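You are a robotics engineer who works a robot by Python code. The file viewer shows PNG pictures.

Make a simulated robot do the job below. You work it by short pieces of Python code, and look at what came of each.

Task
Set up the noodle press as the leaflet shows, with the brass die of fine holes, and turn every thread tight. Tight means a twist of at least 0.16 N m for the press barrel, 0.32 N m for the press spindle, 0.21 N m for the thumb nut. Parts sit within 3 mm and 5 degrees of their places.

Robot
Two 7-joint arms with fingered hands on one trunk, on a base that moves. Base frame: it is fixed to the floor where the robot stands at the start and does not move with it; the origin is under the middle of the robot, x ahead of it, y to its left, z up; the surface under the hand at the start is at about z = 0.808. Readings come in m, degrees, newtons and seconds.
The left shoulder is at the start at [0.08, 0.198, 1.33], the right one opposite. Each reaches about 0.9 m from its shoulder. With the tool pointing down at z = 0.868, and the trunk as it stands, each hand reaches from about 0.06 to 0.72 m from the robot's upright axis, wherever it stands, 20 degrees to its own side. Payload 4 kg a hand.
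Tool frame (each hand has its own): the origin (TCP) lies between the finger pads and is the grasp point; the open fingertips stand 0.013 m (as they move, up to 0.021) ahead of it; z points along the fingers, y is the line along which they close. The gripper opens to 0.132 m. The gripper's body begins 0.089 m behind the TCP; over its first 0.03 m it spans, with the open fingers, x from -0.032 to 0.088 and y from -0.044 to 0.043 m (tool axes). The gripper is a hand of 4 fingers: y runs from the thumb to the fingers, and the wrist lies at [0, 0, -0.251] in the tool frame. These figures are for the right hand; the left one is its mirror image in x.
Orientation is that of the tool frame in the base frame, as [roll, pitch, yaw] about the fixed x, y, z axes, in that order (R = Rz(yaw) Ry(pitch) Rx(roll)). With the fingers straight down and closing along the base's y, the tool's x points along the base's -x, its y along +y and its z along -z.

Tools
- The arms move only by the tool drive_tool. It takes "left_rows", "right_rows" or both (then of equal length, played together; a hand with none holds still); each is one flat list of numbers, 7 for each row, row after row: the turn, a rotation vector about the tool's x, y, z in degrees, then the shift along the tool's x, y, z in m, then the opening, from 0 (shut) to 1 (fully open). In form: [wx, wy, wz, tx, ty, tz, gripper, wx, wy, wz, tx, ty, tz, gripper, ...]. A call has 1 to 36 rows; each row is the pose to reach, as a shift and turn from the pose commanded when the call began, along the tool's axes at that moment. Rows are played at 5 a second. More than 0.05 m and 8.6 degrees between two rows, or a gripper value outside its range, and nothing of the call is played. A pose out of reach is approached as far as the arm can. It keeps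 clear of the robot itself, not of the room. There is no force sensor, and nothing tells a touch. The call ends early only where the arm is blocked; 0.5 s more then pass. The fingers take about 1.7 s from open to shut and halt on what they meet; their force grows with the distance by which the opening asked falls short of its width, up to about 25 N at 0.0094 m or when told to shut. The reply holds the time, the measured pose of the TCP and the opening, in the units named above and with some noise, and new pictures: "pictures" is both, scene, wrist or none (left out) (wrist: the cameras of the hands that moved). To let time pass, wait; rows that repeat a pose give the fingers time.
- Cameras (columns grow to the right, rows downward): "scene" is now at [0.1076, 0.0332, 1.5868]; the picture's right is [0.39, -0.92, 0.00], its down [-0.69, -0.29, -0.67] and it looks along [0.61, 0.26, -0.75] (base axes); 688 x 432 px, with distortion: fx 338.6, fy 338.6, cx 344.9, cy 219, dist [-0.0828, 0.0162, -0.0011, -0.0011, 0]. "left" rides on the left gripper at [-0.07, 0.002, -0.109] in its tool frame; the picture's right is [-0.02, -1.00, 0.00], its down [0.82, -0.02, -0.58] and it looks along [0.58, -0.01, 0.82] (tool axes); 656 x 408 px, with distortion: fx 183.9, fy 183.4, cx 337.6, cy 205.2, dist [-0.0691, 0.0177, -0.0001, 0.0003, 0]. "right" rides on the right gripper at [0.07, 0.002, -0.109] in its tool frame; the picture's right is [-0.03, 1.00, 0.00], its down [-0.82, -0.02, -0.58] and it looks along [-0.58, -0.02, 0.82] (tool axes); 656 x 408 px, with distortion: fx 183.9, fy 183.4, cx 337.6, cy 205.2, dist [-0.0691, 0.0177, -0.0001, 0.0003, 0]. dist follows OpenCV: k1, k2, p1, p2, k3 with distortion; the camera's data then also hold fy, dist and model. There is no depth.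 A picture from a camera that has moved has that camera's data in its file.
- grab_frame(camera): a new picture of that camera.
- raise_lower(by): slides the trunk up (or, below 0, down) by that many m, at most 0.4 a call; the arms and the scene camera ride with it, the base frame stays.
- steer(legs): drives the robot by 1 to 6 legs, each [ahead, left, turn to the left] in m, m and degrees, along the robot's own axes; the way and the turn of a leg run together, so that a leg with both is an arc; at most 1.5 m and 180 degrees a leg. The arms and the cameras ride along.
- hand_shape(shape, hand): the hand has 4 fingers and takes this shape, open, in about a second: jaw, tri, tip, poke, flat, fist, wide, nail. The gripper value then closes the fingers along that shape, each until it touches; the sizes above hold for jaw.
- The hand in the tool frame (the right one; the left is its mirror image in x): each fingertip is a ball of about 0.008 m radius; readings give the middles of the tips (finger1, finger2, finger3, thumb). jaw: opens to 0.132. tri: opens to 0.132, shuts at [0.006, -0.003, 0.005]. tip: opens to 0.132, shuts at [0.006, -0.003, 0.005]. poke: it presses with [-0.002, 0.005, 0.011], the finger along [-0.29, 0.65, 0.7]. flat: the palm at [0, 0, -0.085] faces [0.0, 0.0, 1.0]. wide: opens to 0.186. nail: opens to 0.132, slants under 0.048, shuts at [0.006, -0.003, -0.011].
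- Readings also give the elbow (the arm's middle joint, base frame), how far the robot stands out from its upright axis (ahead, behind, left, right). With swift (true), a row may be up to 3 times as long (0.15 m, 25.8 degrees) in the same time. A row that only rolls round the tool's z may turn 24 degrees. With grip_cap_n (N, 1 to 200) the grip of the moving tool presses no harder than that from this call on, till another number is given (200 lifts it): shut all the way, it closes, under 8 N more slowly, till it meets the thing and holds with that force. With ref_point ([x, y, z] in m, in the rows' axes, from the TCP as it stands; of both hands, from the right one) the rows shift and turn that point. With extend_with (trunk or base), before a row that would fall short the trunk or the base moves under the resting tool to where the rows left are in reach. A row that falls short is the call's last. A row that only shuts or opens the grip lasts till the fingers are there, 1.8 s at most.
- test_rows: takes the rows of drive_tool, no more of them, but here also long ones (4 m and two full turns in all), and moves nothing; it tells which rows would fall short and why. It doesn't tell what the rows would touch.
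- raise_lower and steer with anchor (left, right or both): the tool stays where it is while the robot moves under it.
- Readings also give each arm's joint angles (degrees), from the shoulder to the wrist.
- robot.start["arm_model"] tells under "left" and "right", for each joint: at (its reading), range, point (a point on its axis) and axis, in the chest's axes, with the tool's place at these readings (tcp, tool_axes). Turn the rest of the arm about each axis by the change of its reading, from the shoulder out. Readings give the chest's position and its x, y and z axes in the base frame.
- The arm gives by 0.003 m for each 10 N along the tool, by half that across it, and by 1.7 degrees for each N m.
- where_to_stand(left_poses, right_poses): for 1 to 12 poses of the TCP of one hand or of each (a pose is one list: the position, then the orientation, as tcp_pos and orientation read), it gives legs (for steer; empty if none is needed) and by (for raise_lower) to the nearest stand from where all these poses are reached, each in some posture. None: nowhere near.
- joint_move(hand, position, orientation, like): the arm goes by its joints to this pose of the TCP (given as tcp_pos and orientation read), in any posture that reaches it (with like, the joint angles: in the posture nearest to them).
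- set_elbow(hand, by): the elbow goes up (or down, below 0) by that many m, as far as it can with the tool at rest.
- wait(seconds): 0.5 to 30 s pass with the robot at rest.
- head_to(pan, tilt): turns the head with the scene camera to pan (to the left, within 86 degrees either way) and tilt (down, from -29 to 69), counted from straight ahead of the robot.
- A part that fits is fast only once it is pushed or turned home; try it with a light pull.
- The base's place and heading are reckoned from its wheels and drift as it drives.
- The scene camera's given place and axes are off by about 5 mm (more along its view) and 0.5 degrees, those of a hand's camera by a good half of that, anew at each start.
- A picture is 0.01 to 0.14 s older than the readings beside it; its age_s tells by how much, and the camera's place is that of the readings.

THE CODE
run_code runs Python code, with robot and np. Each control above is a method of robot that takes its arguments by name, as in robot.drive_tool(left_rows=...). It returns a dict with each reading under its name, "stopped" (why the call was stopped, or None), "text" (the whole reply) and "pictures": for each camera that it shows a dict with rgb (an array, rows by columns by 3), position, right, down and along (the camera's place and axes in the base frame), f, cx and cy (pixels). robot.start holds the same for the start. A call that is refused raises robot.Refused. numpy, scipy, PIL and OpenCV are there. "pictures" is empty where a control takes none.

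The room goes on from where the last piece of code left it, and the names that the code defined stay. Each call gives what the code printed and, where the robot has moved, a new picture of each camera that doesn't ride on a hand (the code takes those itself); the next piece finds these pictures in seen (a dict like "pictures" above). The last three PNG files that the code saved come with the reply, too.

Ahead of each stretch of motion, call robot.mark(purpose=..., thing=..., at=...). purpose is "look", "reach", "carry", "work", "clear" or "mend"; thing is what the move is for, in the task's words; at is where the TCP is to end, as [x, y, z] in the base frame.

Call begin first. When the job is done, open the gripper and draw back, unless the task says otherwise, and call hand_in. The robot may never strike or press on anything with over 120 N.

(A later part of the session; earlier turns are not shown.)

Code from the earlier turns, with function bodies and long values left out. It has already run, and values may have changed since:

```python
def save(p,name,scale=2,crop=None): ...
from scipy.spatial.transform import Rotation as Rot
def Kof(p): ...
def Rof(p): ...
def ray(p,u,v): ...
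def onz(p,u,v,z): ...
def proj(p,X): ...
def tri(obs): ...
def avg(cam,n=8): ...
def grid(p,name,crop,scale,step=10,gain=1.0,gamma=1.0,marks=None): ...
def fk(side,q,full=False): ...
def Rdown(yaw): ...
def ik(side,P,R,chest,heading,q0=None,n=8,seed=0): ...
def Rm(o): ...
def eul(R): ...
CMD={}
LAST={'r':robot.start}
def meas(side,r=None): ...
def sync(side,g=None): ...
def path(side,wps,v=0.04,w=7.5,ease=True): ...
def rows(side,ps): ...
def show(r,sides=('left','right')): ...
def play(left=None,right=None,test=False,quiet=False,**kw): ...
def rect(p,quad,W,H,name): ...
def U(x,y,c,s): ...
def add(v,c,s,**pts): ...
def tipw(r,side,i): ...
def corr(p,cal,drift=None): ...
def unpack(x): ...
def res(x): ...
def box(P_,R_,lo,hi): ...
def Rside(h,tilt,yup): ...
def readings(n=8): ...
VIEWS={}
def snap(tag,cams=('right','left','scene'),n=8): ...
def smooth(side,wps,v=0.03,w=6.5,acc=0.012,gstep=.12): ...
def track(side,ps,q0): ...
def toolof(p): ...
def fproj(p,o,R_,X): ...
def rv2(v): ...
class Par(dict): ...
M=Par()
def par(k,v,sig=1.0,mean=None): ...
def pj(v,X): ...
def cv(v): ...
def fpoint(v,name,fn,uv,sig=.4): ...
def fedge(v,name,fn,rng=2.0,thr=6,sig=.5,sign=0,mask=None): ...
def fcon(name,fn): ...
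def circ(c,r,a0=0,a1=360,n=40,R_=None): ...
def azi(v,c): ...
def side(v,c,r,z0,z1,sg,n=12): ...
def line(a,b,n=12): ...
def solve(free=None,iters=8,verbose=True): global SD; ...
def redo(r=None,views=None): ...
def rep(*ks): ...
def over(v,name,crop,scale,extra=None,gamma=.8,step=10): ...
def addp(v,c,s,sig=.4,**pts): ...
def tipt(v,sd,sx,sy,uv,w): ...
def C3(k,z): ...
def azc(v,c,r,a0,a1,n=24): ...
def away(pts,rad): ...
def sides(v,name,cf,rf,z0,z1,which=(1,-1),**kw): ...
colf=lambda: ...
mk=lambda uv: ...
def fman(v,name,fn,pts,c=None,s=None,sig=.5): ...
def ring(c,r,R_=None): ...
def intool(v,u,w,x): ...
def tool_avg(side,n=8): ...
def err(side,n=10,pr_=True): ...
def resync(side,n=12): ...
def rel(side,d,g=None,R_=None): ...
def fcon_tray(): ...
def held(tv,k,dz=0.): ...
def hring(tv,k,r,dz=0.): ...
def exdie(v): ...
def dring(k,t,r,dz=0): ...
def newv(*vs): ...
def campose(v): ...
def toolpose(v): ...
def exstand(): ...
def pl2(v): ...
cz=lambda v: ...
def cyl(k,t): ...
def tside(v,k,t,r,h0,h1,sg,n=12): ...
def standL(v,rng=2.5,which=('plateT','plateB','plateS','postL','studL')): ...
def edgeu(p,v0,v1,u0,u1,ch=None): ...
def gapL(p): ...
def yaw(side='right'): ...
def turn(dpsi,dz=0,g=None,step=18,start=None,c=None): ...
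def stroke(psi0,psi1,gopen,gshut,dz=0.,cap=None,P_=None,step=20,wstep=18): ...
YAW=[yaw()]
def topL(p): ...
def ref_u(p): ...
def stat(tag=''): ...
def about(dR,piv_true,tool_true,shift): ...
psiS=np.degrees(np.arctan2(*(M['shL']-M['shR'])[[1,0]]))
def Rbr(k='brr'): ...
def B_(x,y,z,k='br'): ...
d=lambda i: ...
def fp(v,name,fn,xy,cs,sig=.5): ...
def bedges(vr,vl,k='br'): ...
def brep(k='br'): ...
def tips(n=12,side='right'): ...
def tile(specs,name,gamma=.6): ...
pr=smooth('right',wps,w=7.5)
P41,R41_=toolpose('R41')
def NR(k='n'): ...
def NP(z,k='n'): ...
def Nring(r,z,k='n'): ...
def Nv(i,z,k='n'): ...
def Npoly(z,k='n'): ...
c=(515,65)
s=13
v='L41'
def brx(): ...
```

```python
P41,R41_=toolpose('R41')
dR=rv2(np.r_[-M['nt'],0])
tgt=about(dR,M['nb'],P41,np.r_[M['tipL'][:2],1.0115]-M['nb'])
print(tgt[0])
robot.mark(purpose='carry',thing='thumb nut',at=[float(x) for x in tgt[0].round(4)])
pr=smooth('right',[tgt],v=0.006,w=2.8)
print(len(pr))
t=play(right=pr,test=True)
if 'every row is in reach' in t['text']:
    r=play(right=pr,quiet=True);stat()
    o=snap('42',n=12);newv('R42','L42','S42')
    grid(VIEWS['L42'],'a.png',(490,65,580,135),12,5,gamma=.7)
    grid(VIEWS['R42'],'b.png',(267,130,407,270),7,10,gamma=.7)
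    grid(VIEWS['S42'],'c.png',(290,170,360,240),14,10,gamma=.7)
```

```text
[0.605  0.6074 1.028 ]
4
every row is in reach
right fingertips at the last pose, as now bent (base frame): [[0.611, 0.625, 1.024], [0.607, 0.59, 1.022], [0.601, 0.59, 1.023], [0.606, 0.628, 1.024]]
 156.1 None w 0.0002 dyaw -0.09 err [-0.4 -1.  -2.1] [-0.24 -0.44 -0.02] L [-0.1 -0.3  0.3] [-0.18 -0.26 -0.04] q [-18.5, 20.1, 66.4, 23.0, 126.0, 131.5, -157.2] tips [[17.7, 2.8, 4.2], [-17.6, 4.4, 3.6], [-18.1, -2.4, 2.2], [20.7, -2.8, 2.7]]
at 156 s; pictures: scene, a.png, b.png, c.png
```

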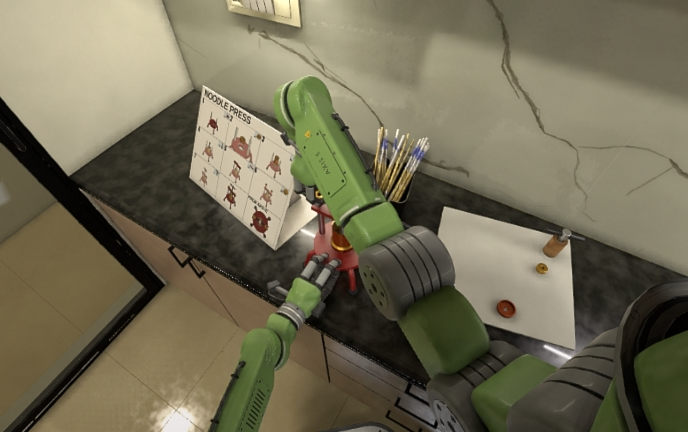

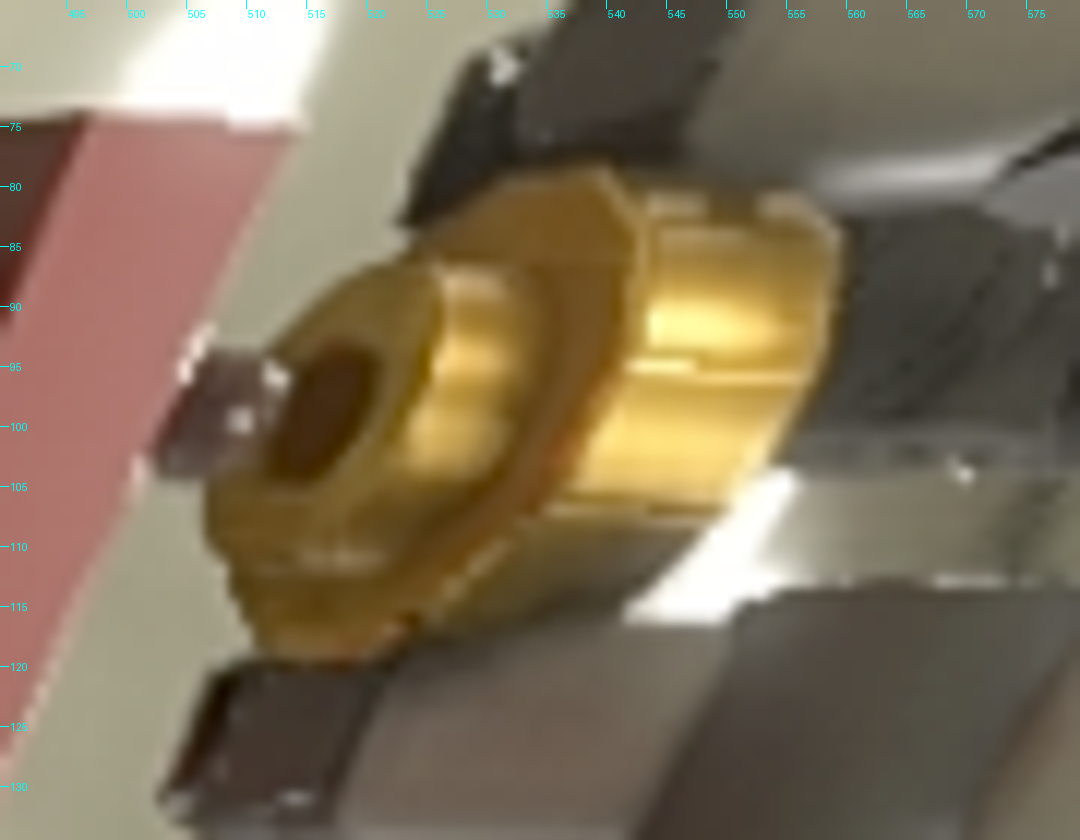

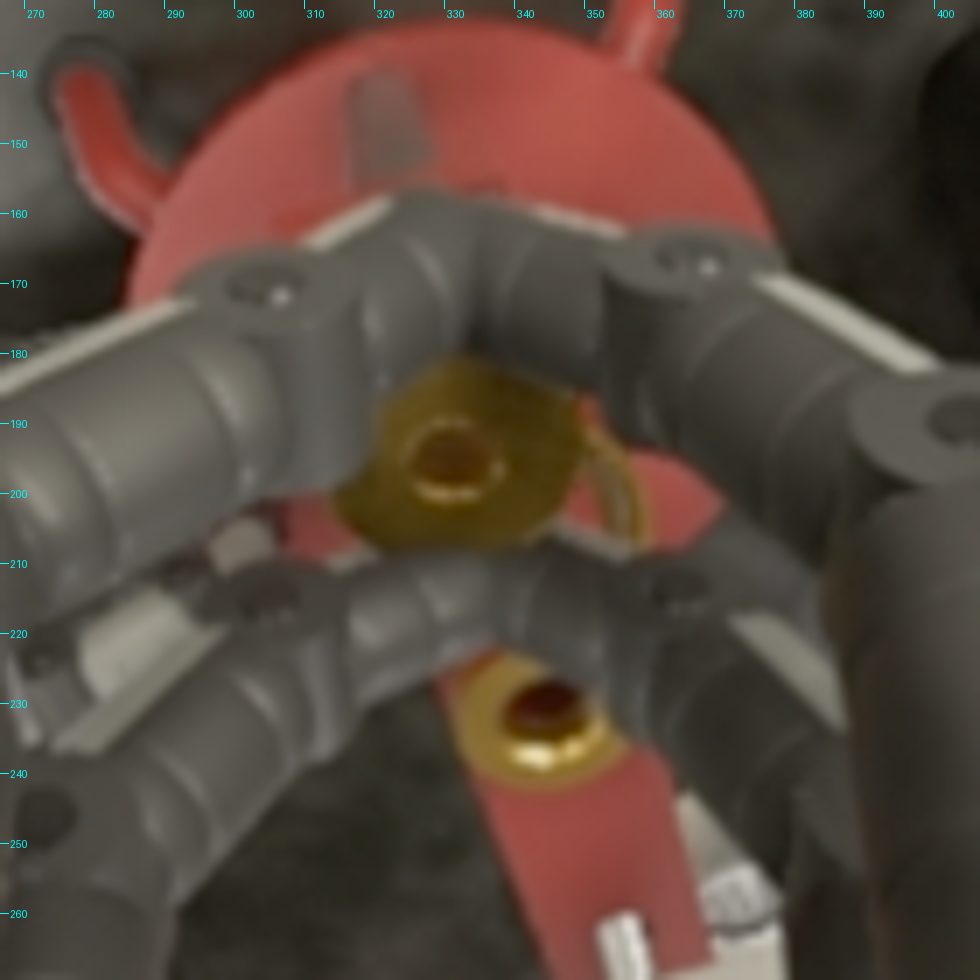

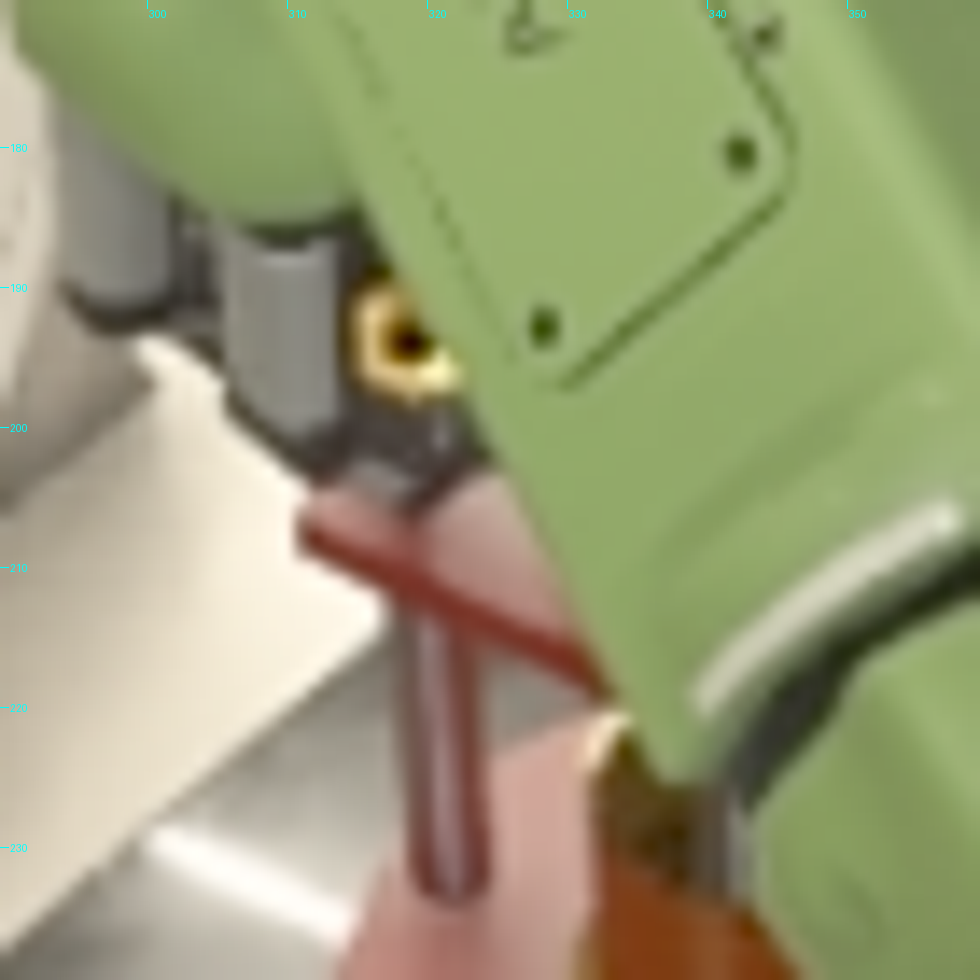

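```python
P42,R42_=toolpose('R42');print(P42)
par('mb',P42+R42_@R41_.T@(M['nb']-P41),0.005);par('mt',[0,0],0.1);par('mph',[0.],1.)
print(M['mb'])
c=(490,65);s=12;v='L42';k='m'
fman(v,'nhole',lambda:Nring(M['nd'][4],0,'m'),[(377,365),(355,345),(325,355),(290,400),(270,450),(278,478),(310,478),(345,445),(370,400)],c,s)
fman(v,'nbossb',lambda:Nring(M['nd'][0],0,'m'),[(380,268),(330,295),(285,335),(207,490),(205,530),(225,565),(440,290),(435,350),(415,420)],c,s)
fman(v,'nheadb',lambda:Nring(M['nd'][3]*.985,M['nd'][1],'m'),[(605,168),(642,230),(622,365),(552,510),(440,605),(350,662),(260,650),(505,182),(430,235)],c,s,sig=.7)
fman(v,'nheadt',lambda:Nring(M['nd'][3]*.99,M['nd'][2],'m'),[(840,235),(815,378),(735,515),(800,198)],c,s,sig=.7)
fp('R42','nhole',lambda:NP(M['nd'][2],'m'),(452,460),((267,130),7),.4)
fp('S42','nhole',lambda:NP(M['nd'][2],'m'),(409,340),((290,170),14),.5)
standL('L42',which=('plateT','plateB','plateS','postL'))
par('bossc',[0.6091,0.5453,1.0012],0.0008)
def standR(v):
    z=0.9935;u=np.array([np.cos(np.radians(psiS)),np.sin(np.radians(psiS)),0]);w=np.cross([0,0,1],u)
    fedge(v,'plateT',lambda:circ(C3('col',M['plate'][0]),M['plate'][2],0,360,90),2.5,8,mask=lambda uv:(uv[:,1]<160)&(np.abs(uv[:,0]-335)>33))
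    sides(v,'studR',lambda:M['shR'],lambda:M['rpost'][1],.996,1.004,rng=2.5)
fedge('R42','boss',lambda:circ(M['bossc'],.0141,0,360,40),2.5,5,mask=lambda uv:uv[:,1]>233)
sides('R42','postL',lambda:M['shL'],lambda:M['rpost'][0],.89,.91,rng=2.5)
standR('R42');standR('R41')
solve(['nb','nt','nd','mb','mt','pvL41','pvR41','pvL42','pvR42','bossc'],iters=15);rep('nb','nt','mb','mt','nd','pvL42','pvR42','pvR41','bossc');print(np.degrees(M['nt']),np.degrees(M['mt']))
over('L42','a.png',(470,55,600,145),9,np.vstack([ring(C3('tipL',1.0065),.0037)[::6]]))
over('R42','b.png',(267,120,407,290),6,np.vstack([brx(),Nring(M['nd'][3],M['nd'][2],'m')[::4]]))
over('S42','c.png',(290,170,360,240),14,np.vstack([brx(),Nring(M['nd'][3],M['nd'][2],'m')[::4]]))
```

```text
[0.6046 0.6064 1.0259]
[0.6032 0.6075 1.0108]
bad: [(('L42', 'postL1'), 0.79), (('R42', 'postL1'), 0.94), (('R42', 'postL-1'), 1.19), (('R42', 'studR1'), 0.82), (('R42', 'studR-1'), 1.32), (('R41', 'plateT'), 1.21), (('R41', 'studR-1'), 0.76)]
nb [0.6   0.606 1.027] +- [0.51 0.17 0.48]
nt [-0.0182  0.1233] +- [21.11 22.5 ]
mb [0.6039 0.6074 1.0123] +- [0.41 0.18 0.38]
mt [ 0.0477 -0.036 ] +- [16.69 18.64]
nd [0.0089 0.0062 0.0166 0.0145 0.0041] +- [0.14 0.2  0.27 0.14 0.11]
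pvL42 [ 0.0004  0.0002  0.      0.0002 -0.0016  0.0016] +- [0.97 0.95 0.88 0.15 0.23 0.24]
pvR42 [-0.001  -0.0001 -0.0033  0.0006  0.0014  0.0011] +- [0.95 0.95 0.89 0.26 0.33 0.64]
pvR41 [-0.001   0.0004 -0.001   0.0021  0.0006  0.0015] +- [0.97 0.95 0.97 0.28 0.43 0.7 ]
bossc [0.6093 0.5451 1.0014] +- [0.3  0.63 0.63]
[-1.0406  7.0667] [ 2.7306 -2.062 ]
at 156 s; pictures: a.png, b.png, c.png
```

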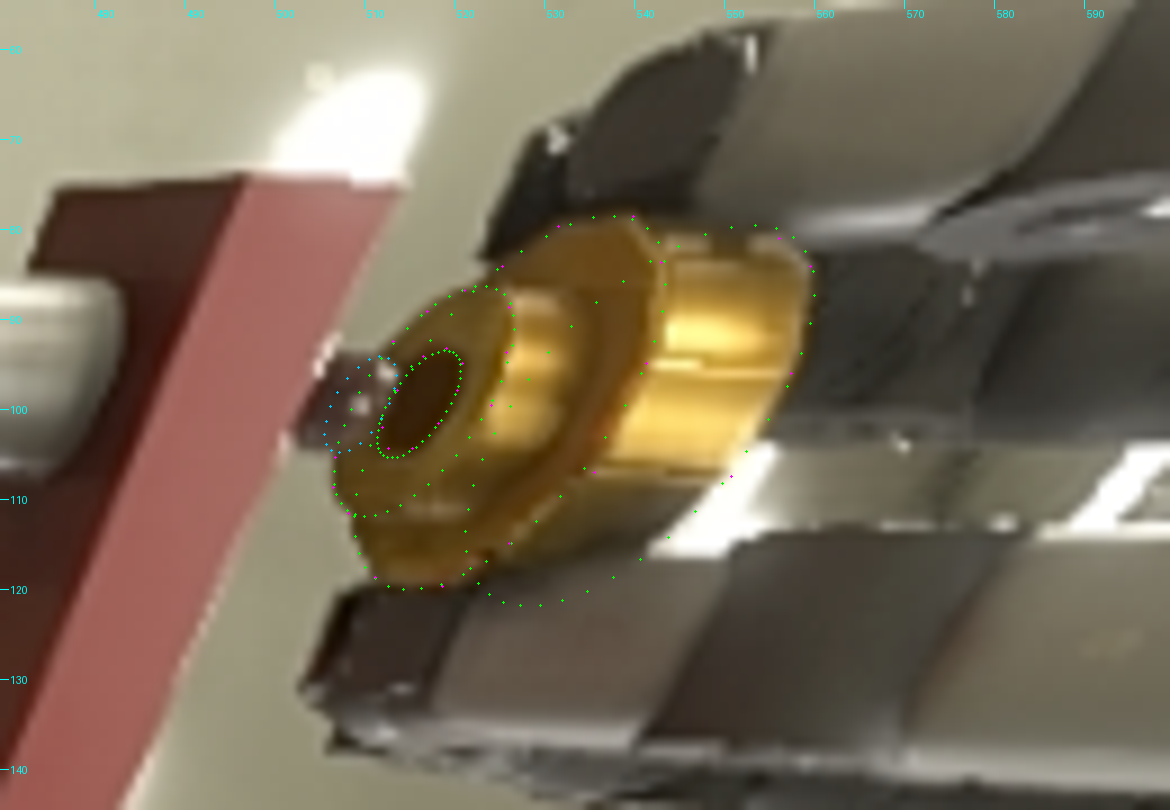

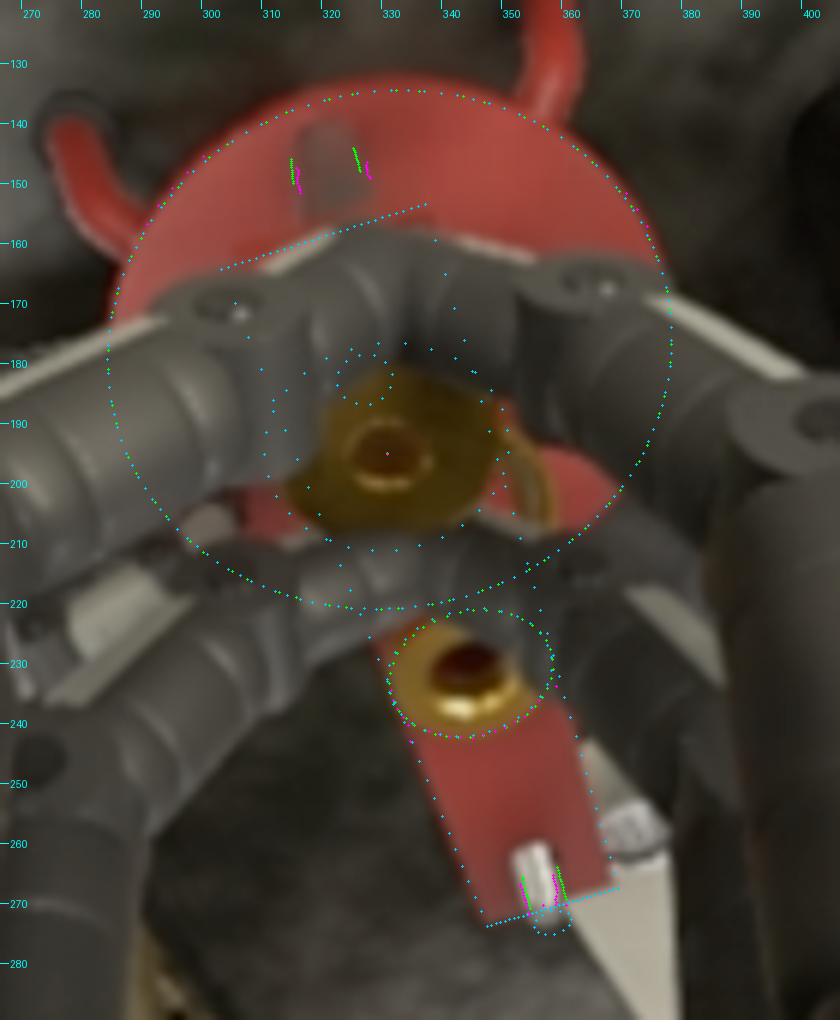

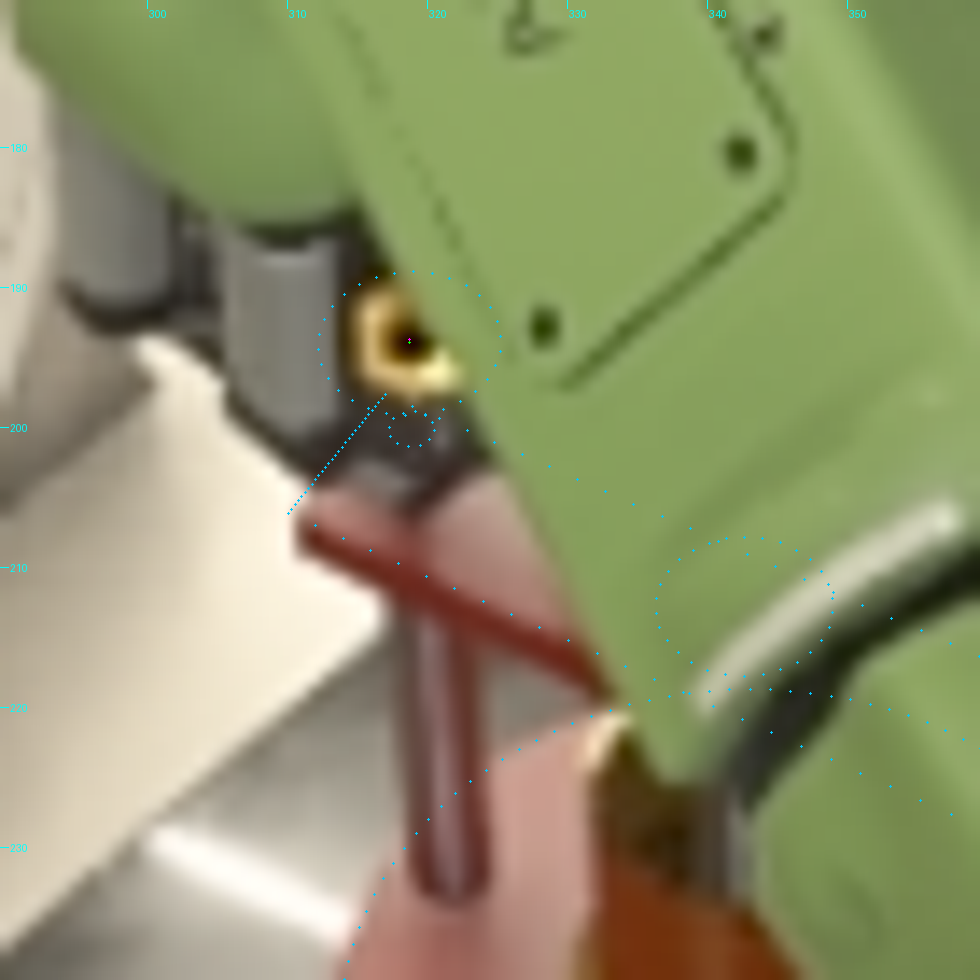

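```python
robot.mark(purpose='carry',thing='thumb nut',at=[0.604,0.607,1.020])
pr=[rel('right',(-0.0009,-0.0003,-0.002)),rel('right',(-0.0009,-0.0003,-0.005)),rel('right',(-0.0009,-0.0003,-0.008))]
r=play(right=pr,quiet=True);stat()
o=snap('43',n=12);newv('R43','L43','S43')
print(toolpose('R43')[0])
grid(VIEWS['L43'],'a.png',(480,65,570,135),12,5,gamma=.7)
tile([('R42',(297,165,367,235),8),('R43',(297,165,367,235),8)],'b.png')
```

```text
157.0 None w 0.0002 dyaw -0.09 err [-1.5  1.  -2. ] [-0.36 -0.28  0.01] L [-0.1 -0.3  0.3] [-0.19 -0.25 -0.04] q [-18.5, 19.8, 65.4, 23.6, 126.7, 130.5, -156.3] tips [[17.7, 2.8, 4.2], [-17.6, 4.4, 3.6], [-18.1, -2.4, 2.2], [20.7, -2.8, 2.7]]
[0.6026 0.6081 1.018 ]
at 157 s; pictures: scene, a.png, t.png, b.png
```

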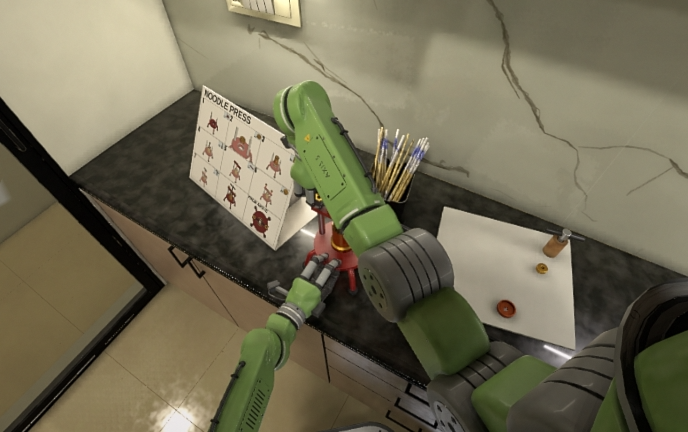

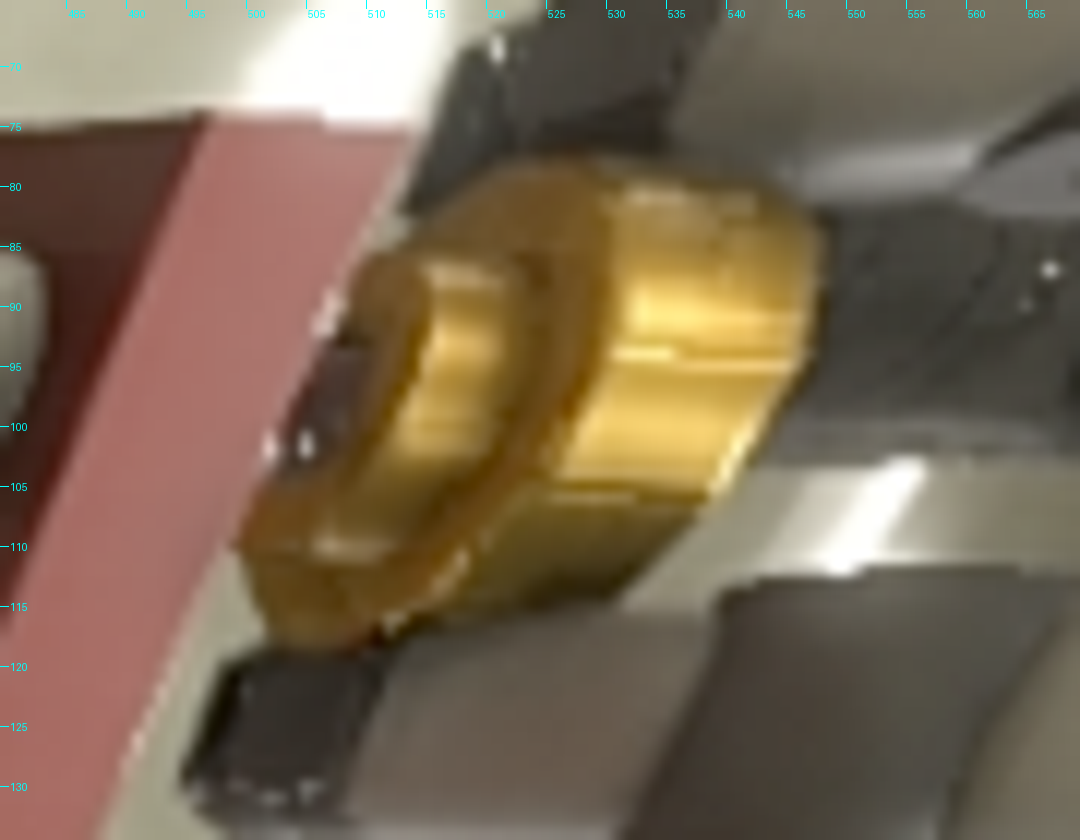

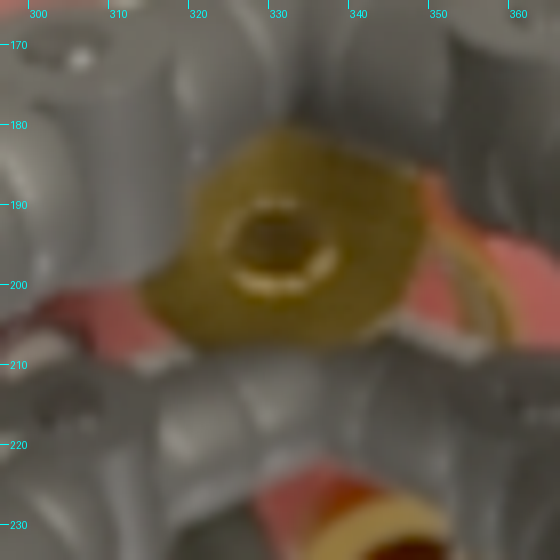

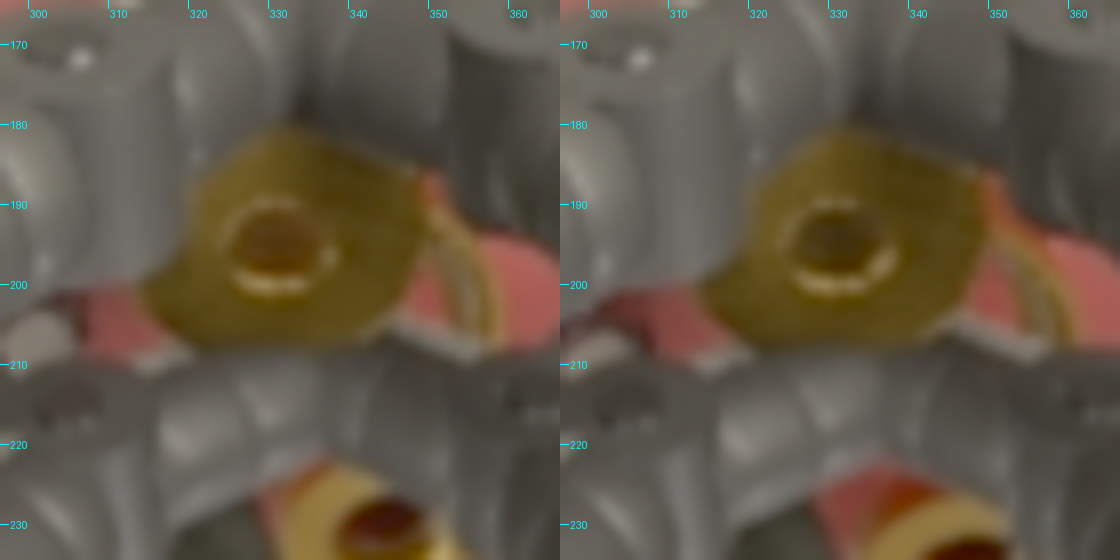

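```python
pr=[rel('right',(0,0,-0.002)),rel('right',(0,0,-0.004))]
r=play(right=pr,quiet=True);stat()
o=snap('44',n=12);newv('R44','L44','S44')
print(toolpose('R44')[0])
tile([('L43',(485,65,560,135),9),('L44',(485,65,560,135),9)],'a.png',gamma=.7)
tile([('R43',(297,165,367,235),8),('R44',(297,165,367,235),8)],'b.png')
```

```text
157.7 None w 0.0002 dyaw 0.11 err [-1.9 -0.2 -0.1] [-0.31 -0.39 -0.04] L [-0.1 -0.3  0.3] [-0.18 -0.25 -0.03] q [-18.6, 19.4, 65.1, 24.1, 127.0, 129.9, -155.9] tips [[17.7, 2.8, 4.2], [-17.6, 4.4, 3.6], [-18.1, -2.4, 2.2], [20.7, -2.8, 2.7]]
[0.6023 0.6069 1.0158]
at 158 s; pictures: scene, a.png, t.png, b.png
```

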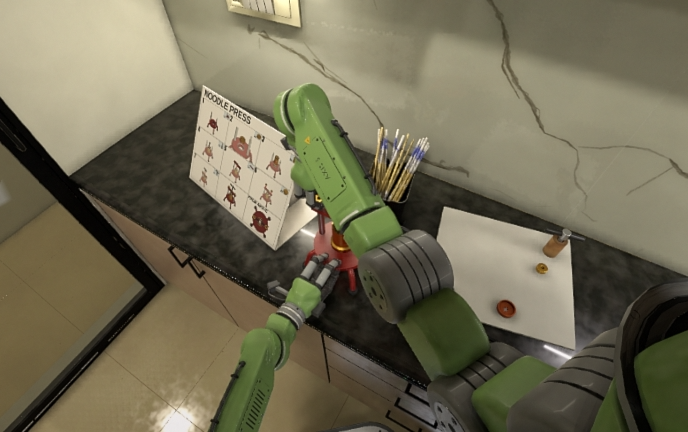

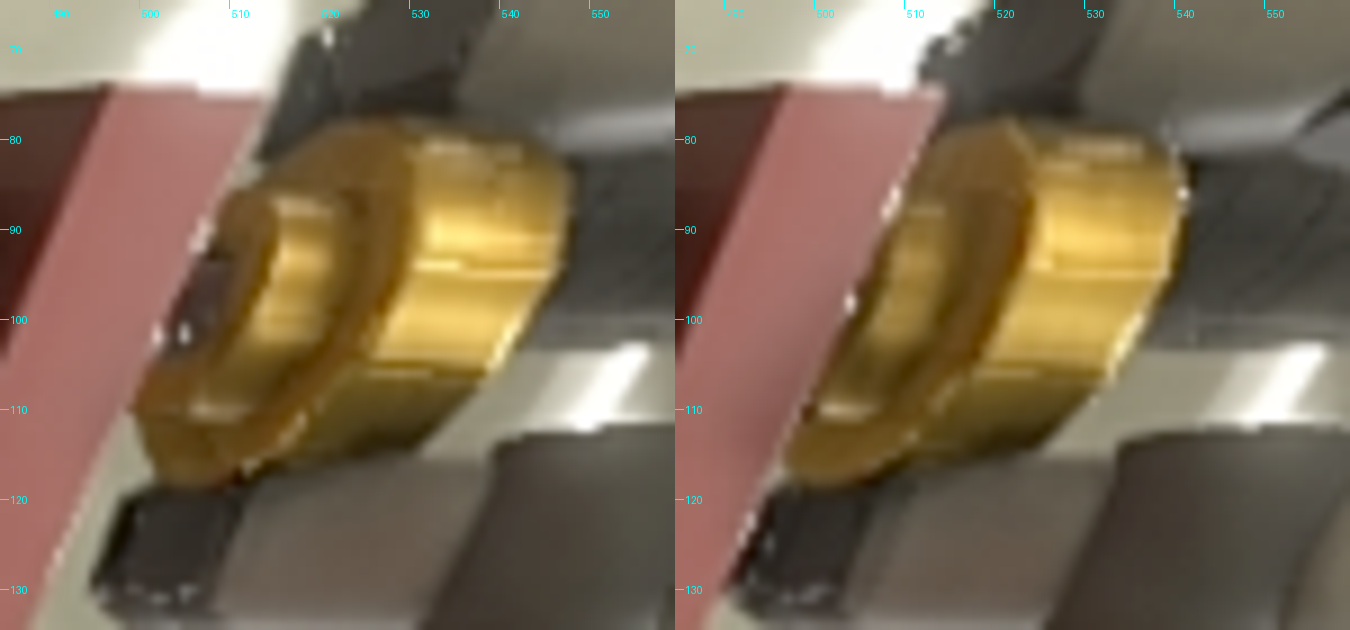

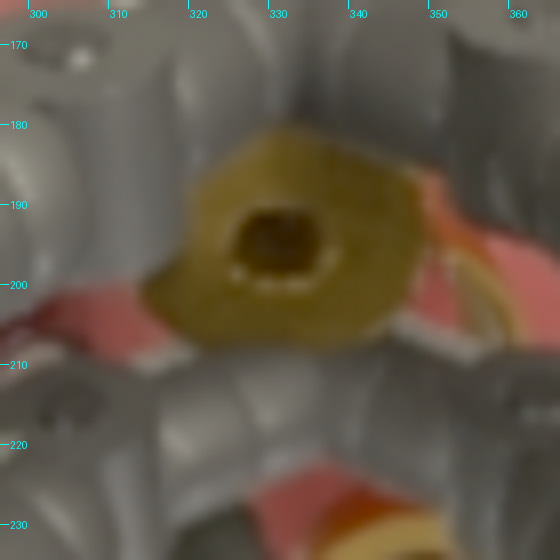

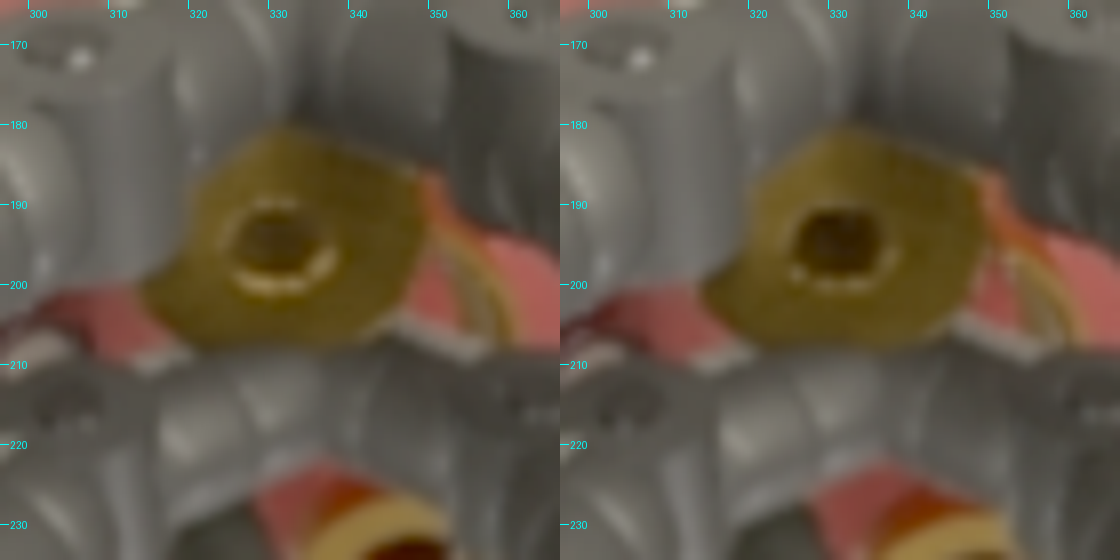

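```python
def nutu(v,u0,u1): return round(edgeu(VIEWS[v],87,93,u0,u1,np.array([-1,-.5,1.])),2)
print(nutu('L42',553,565),nutu('L43',541,553),nutu('L44',535,547))
pr=[rel('right',(0,0,-0.0015)),rel('right',(0,0,-0.003))]
r=play(right=pr,quiet=True);stat()
o=snap('45',n=12);newv('R45','L45','S45')
print(toolpose('R45')[0],nutu('L45',530,545))
tile([('L44',(485,65,560,135),9),('L45',(485,65,560,135),9)],'a.png',gamma=.7)
tile([('R44',(297,165,367,235),8),('R45',(297,165,367,235),8)],'b.png')
```

```text
558.9 547.06 540.34
 158.3 None w 0.0002 dyaw 0.11 err [-1.1  0.4 -0.5] [-0.31 -0.32 -0.08] L [-0.1 -0.3  0.3] [-0.18 -0.24 -0.02] q [-18.6, 19.5, 64.7, 24.1, 127.2, 129.7, -155.8] tips [[17.7, 2.8, 4.2], [-17.6, 4.4, 3.6], [-17.0, -1.6, 2.9], [20.7, -2.8, 2.7]]
[0.603  0.6075 1.0124] 537.97
at 158 s; pictures: scene, a.png, t.png, b.png
```

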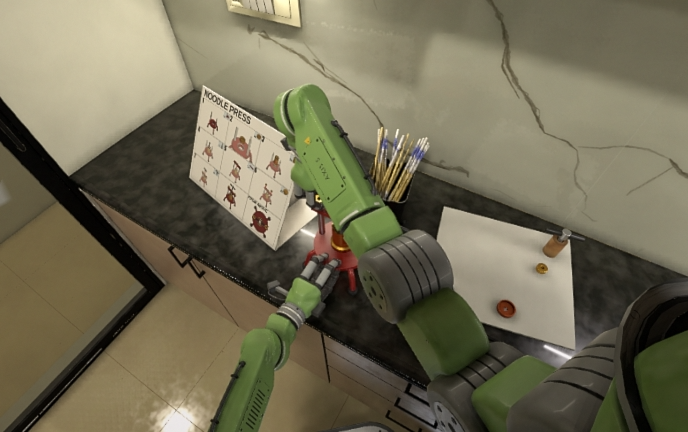

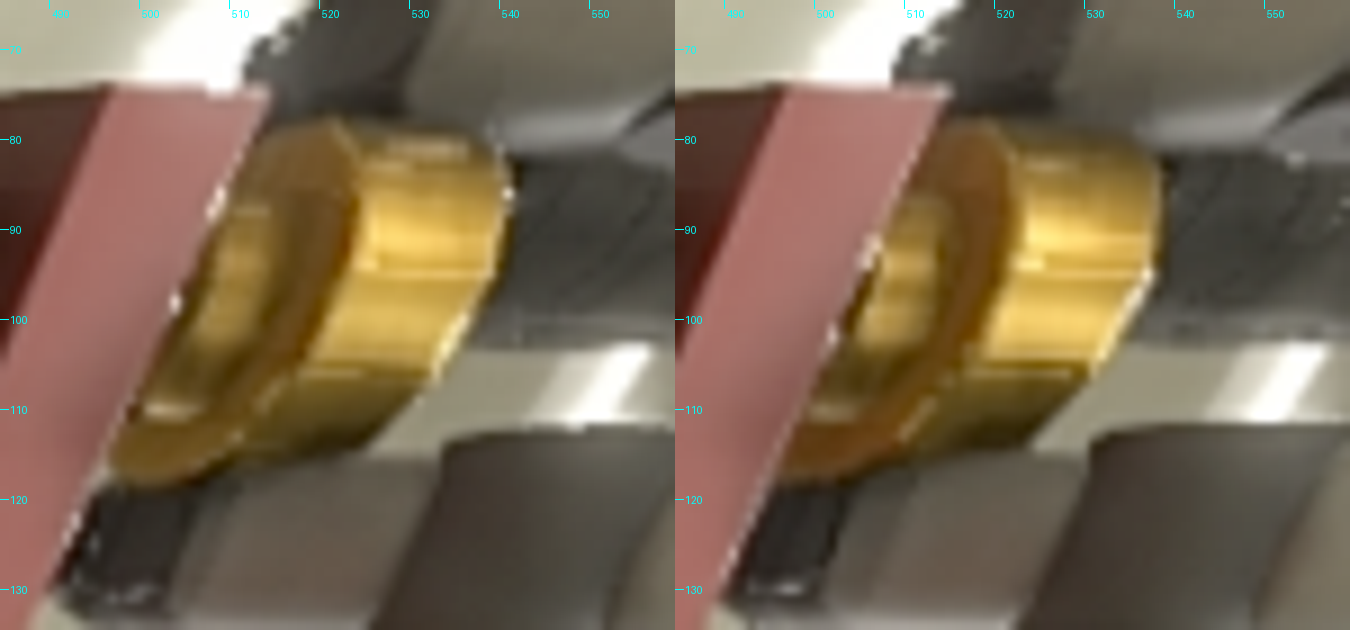

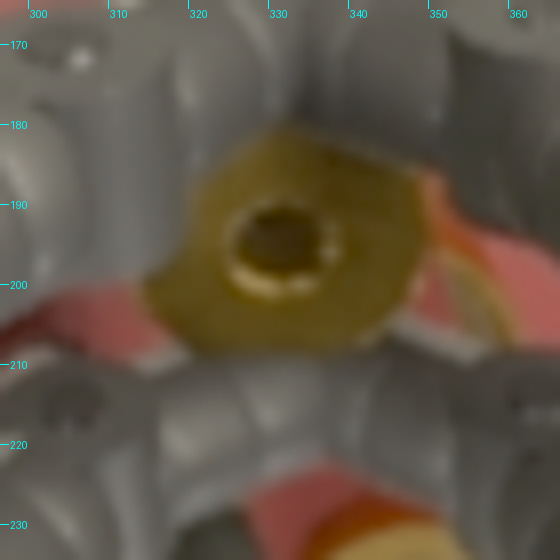

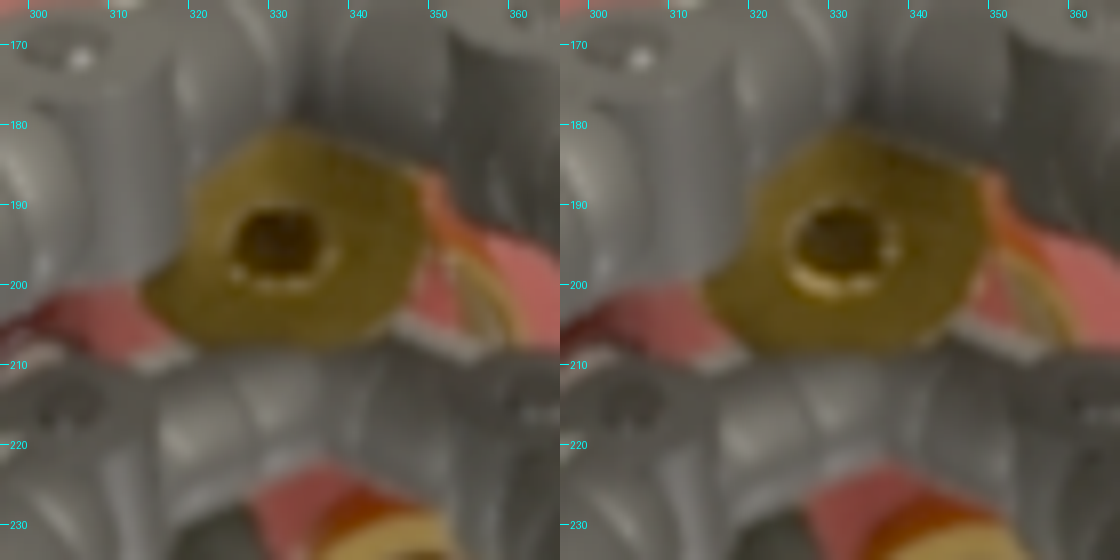

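```python
robot.mark(purpose='work',thing='thumb nut',at=[0.6033,0.6072,1.0122])
P0,R0,g0=CMD['right']
Pn=np.array([0.6033,0.6072,1.0135]);Rn=Rdown(262)
Rm=R0@rv2(Rot.from_matrix(R0.T@Rn).as_rotvec()*.5)
pr=[(P0,R0,0.2),((P0+Pn)/2,Rm,0.2),(Pn,Rn,0.2),(Pn,Rn,0.0),(Pn-[0,0,.0013],Rn,0.0)]
pr+=turn(-317,start=pr[-1],step=20)
t=play(right=pr,test=True)
if 'every row is in reach' in t['text']:
    r=play(right=pr,quiet=True,grip_cap_n=25);YAW[0]=-55;stat()
    o=snap('46',n=12);newv('R46','L46','S46')
    print(toolpose('R46')[0],nutu('L46',528,545))
    tile([('L45',(485,65,560,135),9),('L46',(485,65,560,135),9)],'a.png',gamma=.7)
    tile([('R45',(297,165,367,235),8),('R46',(297,165,367,235),8)],'b.png')
```

```text
right hand would fall short: row 15, 16, 17, 18, 19, 20, 21 (row 15: joint 4, 7 at its end (1 is at the shoulder); short by 0.002 m and 137.0 degrees; another posture of the arm reaches the last pose; with extend_with the robot looks for a place from which the rows are in reach)
right fingertips at the last pose, as now bent (base frame): [[0.596, 0.624, 1.006], [0.617, 0.595, 1.007], [0.612, 0.592, 1.009], [0.59, 0.622, 1.007]]
at 158 s; pictures: scene
```

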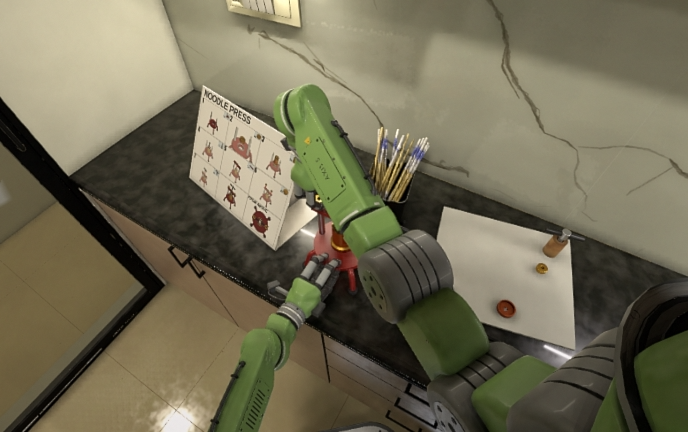

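```python
def seq(items,test=False,cap=None,step=20):
    """items: ('g',val) ('z',dz) ('xy',dx,dy) ('to',psi[,step]); upright hand only; uses YAW[0]"""
    P0,R0,g=CMD['right'];psi0=psi=YAW[0];dP=np.zeros(3);out=[];st=[]
    def add(): out.append([0,0,psi0-psi,*(R0.T@dP),g]);st.append((P0+dP,psi,g))
    for it in items:
        if it[0]=='g': g=it[1];add()
        elif it[0]=='z': dP=dP+[0,0,it[1]];add()
        elif it[0]=='d': dP=dP+np.array(it[1]);add()
        elif it[0]=='hold': add()
        elif it[0]=='to':
            a=psi;n=int(np.ceil(abs(it[1]-a)/(it[2] if len(it)>2 else step)-1e-9));dz=it[3] if len(it)>3 else 0;d0=dP.copy()
            for k in range(1,n+1): psi=a+(it[1]-a)*k/n;dP=d0+[0,0,dz*k/n];add()
    assert len(out)<=36,len(out)
    fl=[float(x) for r in out for x in r]
    if test:
        r=robot.test_rows(right_rows=fl);print(len(out),r['text']);return r
    r=robot.drive_tool(right_rows=fl,**({'grip_cap_n':cap} if cap else {}));LAST['r']=r
    CMD['right']=[P0+dP,rv2([0,0,np.radians(psi-psi0)])@R0,g];YAW[0]=psi
    if r['stopped']: print('STOPPED',r['text'])
    return r
YAW[0]=262
t=seq([('to',-55)],test=True)
```

```text
16 every row is in reach
right fingertips at the last pose, as now bent (base frame): [[0.597, 0.624, 1.007], [0.618, 0.595, 1.009], [0.613, 0.592, 1.01], [0.591, 0.622, 1.007]]
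at 158 s; pictures: scene
```

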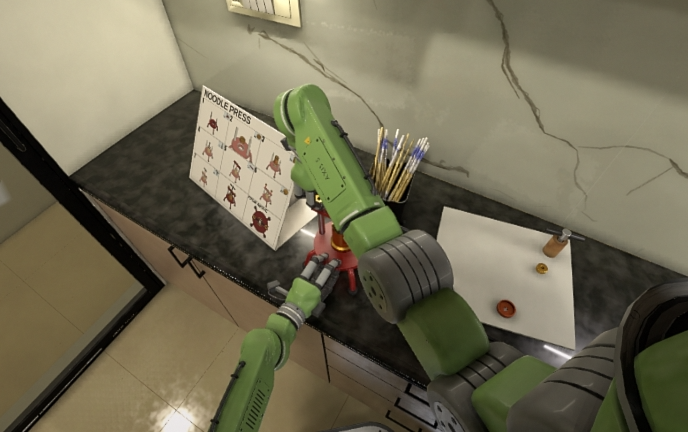

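```python
pr=[(P0,R0,0.2),((P0+Pn)/2,Rm,0.2),(Pn,Rn,0.2),(Pn,Rn,0.0)]
r=play(right=pr,quiet=True,grip_cap_n=25);YAW[0]=262;stat()
o=snap('46',n=12);newv('R46','L46','S46')
print(toolpose('R46')[0],nutu('L46',528,545))
tile([('L45',(485,65,560,135),9),('L46',(485,65,560,135),9)],'a.png',gamma=.7)
tile([('R45',(297,165,367,235),8),('R46',(297,165,367,235),8)],'b.png')
t=seq([('z',-.001),('to',-55)],test=True)
```

```text
161.2 None w 0.0002 dyaw 0.0 err [-0.5  1.1 -0.7] [-0.06 -0.34  0.1 ] L [-0.  -0.4  0.3] [-0.14 -0.25 -0.08] q [-16.2, 26.8, 60.2, 18.5, 130.4, 133.3, -159.1] tips [[18.1, 8.1, 7.5], [-18.4, 6.5, 5.6], [-17.9, -7.6, 5.0], [18.1, -7.6, 6.0]]
[0.6028 0.6083 1.0128] 538.29
17 every row is in reach
right fingertips at the last pose, as now bent (base frame): [[0.601, 0.628, 1.004], [0.62, 0.597, 1.005], [0.607, 0.588, 1.006], [0.587, 0.619, 1.005]]
at 161 s; pictures: scene, a.png, t.png, b.png
```

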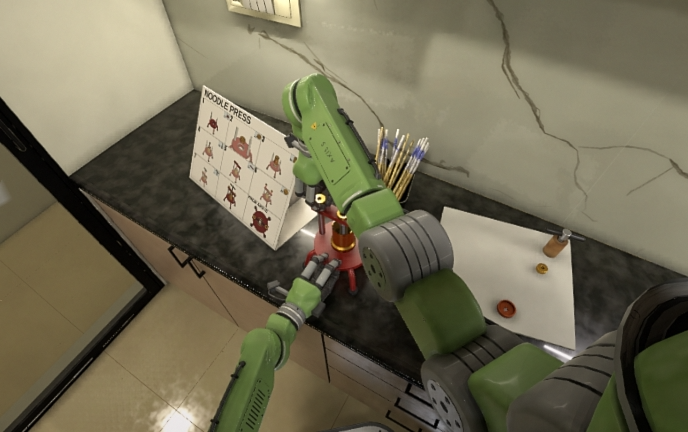

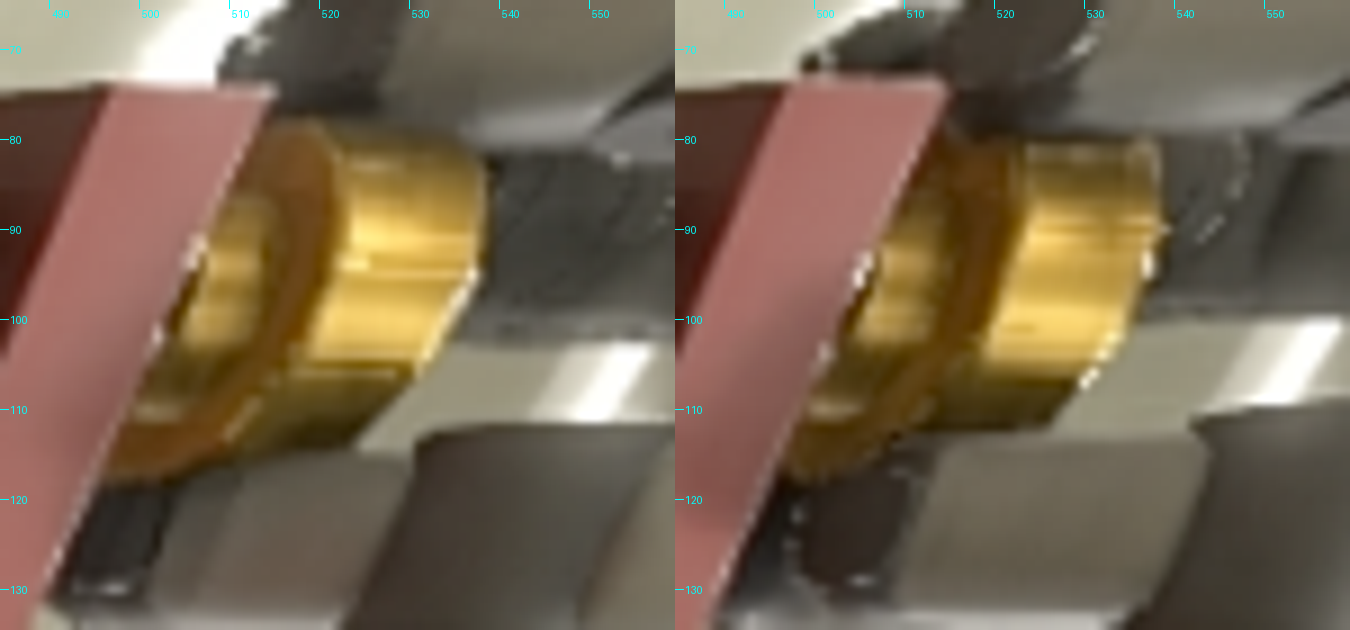

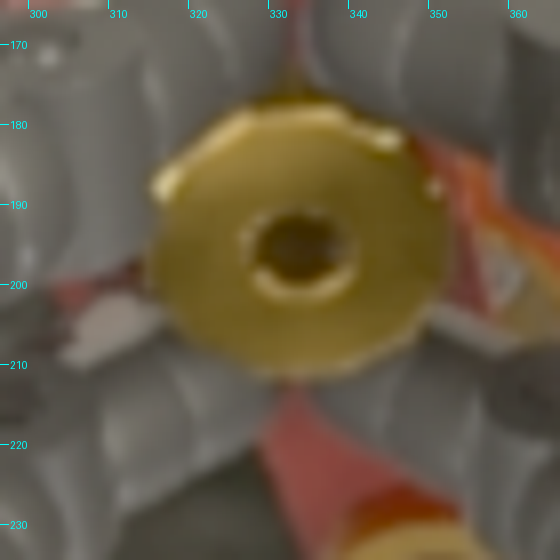

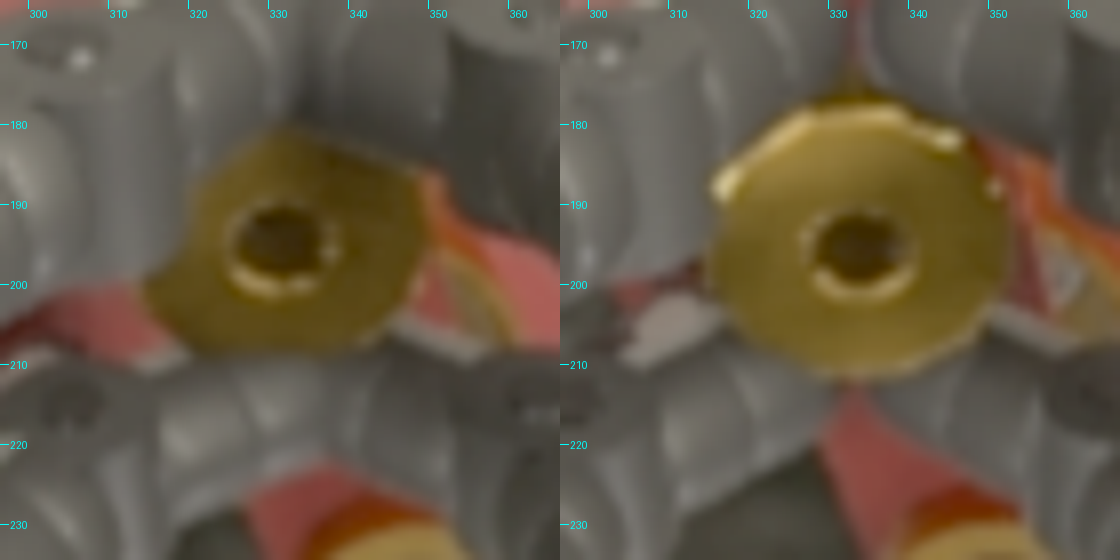

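```python
r=seq([('z',-.001),('to',-55)]);stat()
o=snap('47',n=12);newv('R47','L47','S47')
print(toolpose('R47')[0],nutu('L47',528,545))
tile([('L46',(485,65,560,135),9),('L47',(485,65,560,135),9)],'a.png',gamma=.7)
tile([('R46',(297,165,367,235),8),('R47',(297,165,367,235),8)],'b.png')
```

```text
165.1 None w 0.0002 dyaw -0.1 err [-0.1  0.4 -2. ] [-0.15 -0.17 -0.12] L [-0.3 -0.3  0.3] [-0.17 -0.26 -0.08] q [-16.0, 34.2, 28.5, 53.7, 111.1, 157.9, 138.4] tips [[18.0, 5.3, 4.8], [-17.2, 3.1, 3.9], [-18.5, -2.7, 3.0], [21.5, 0.7, 2.8]]
[0.6032 0.6076 1.0105] 537.5
at 165 s; pictures: scene, a.png, t.png, b.png
```

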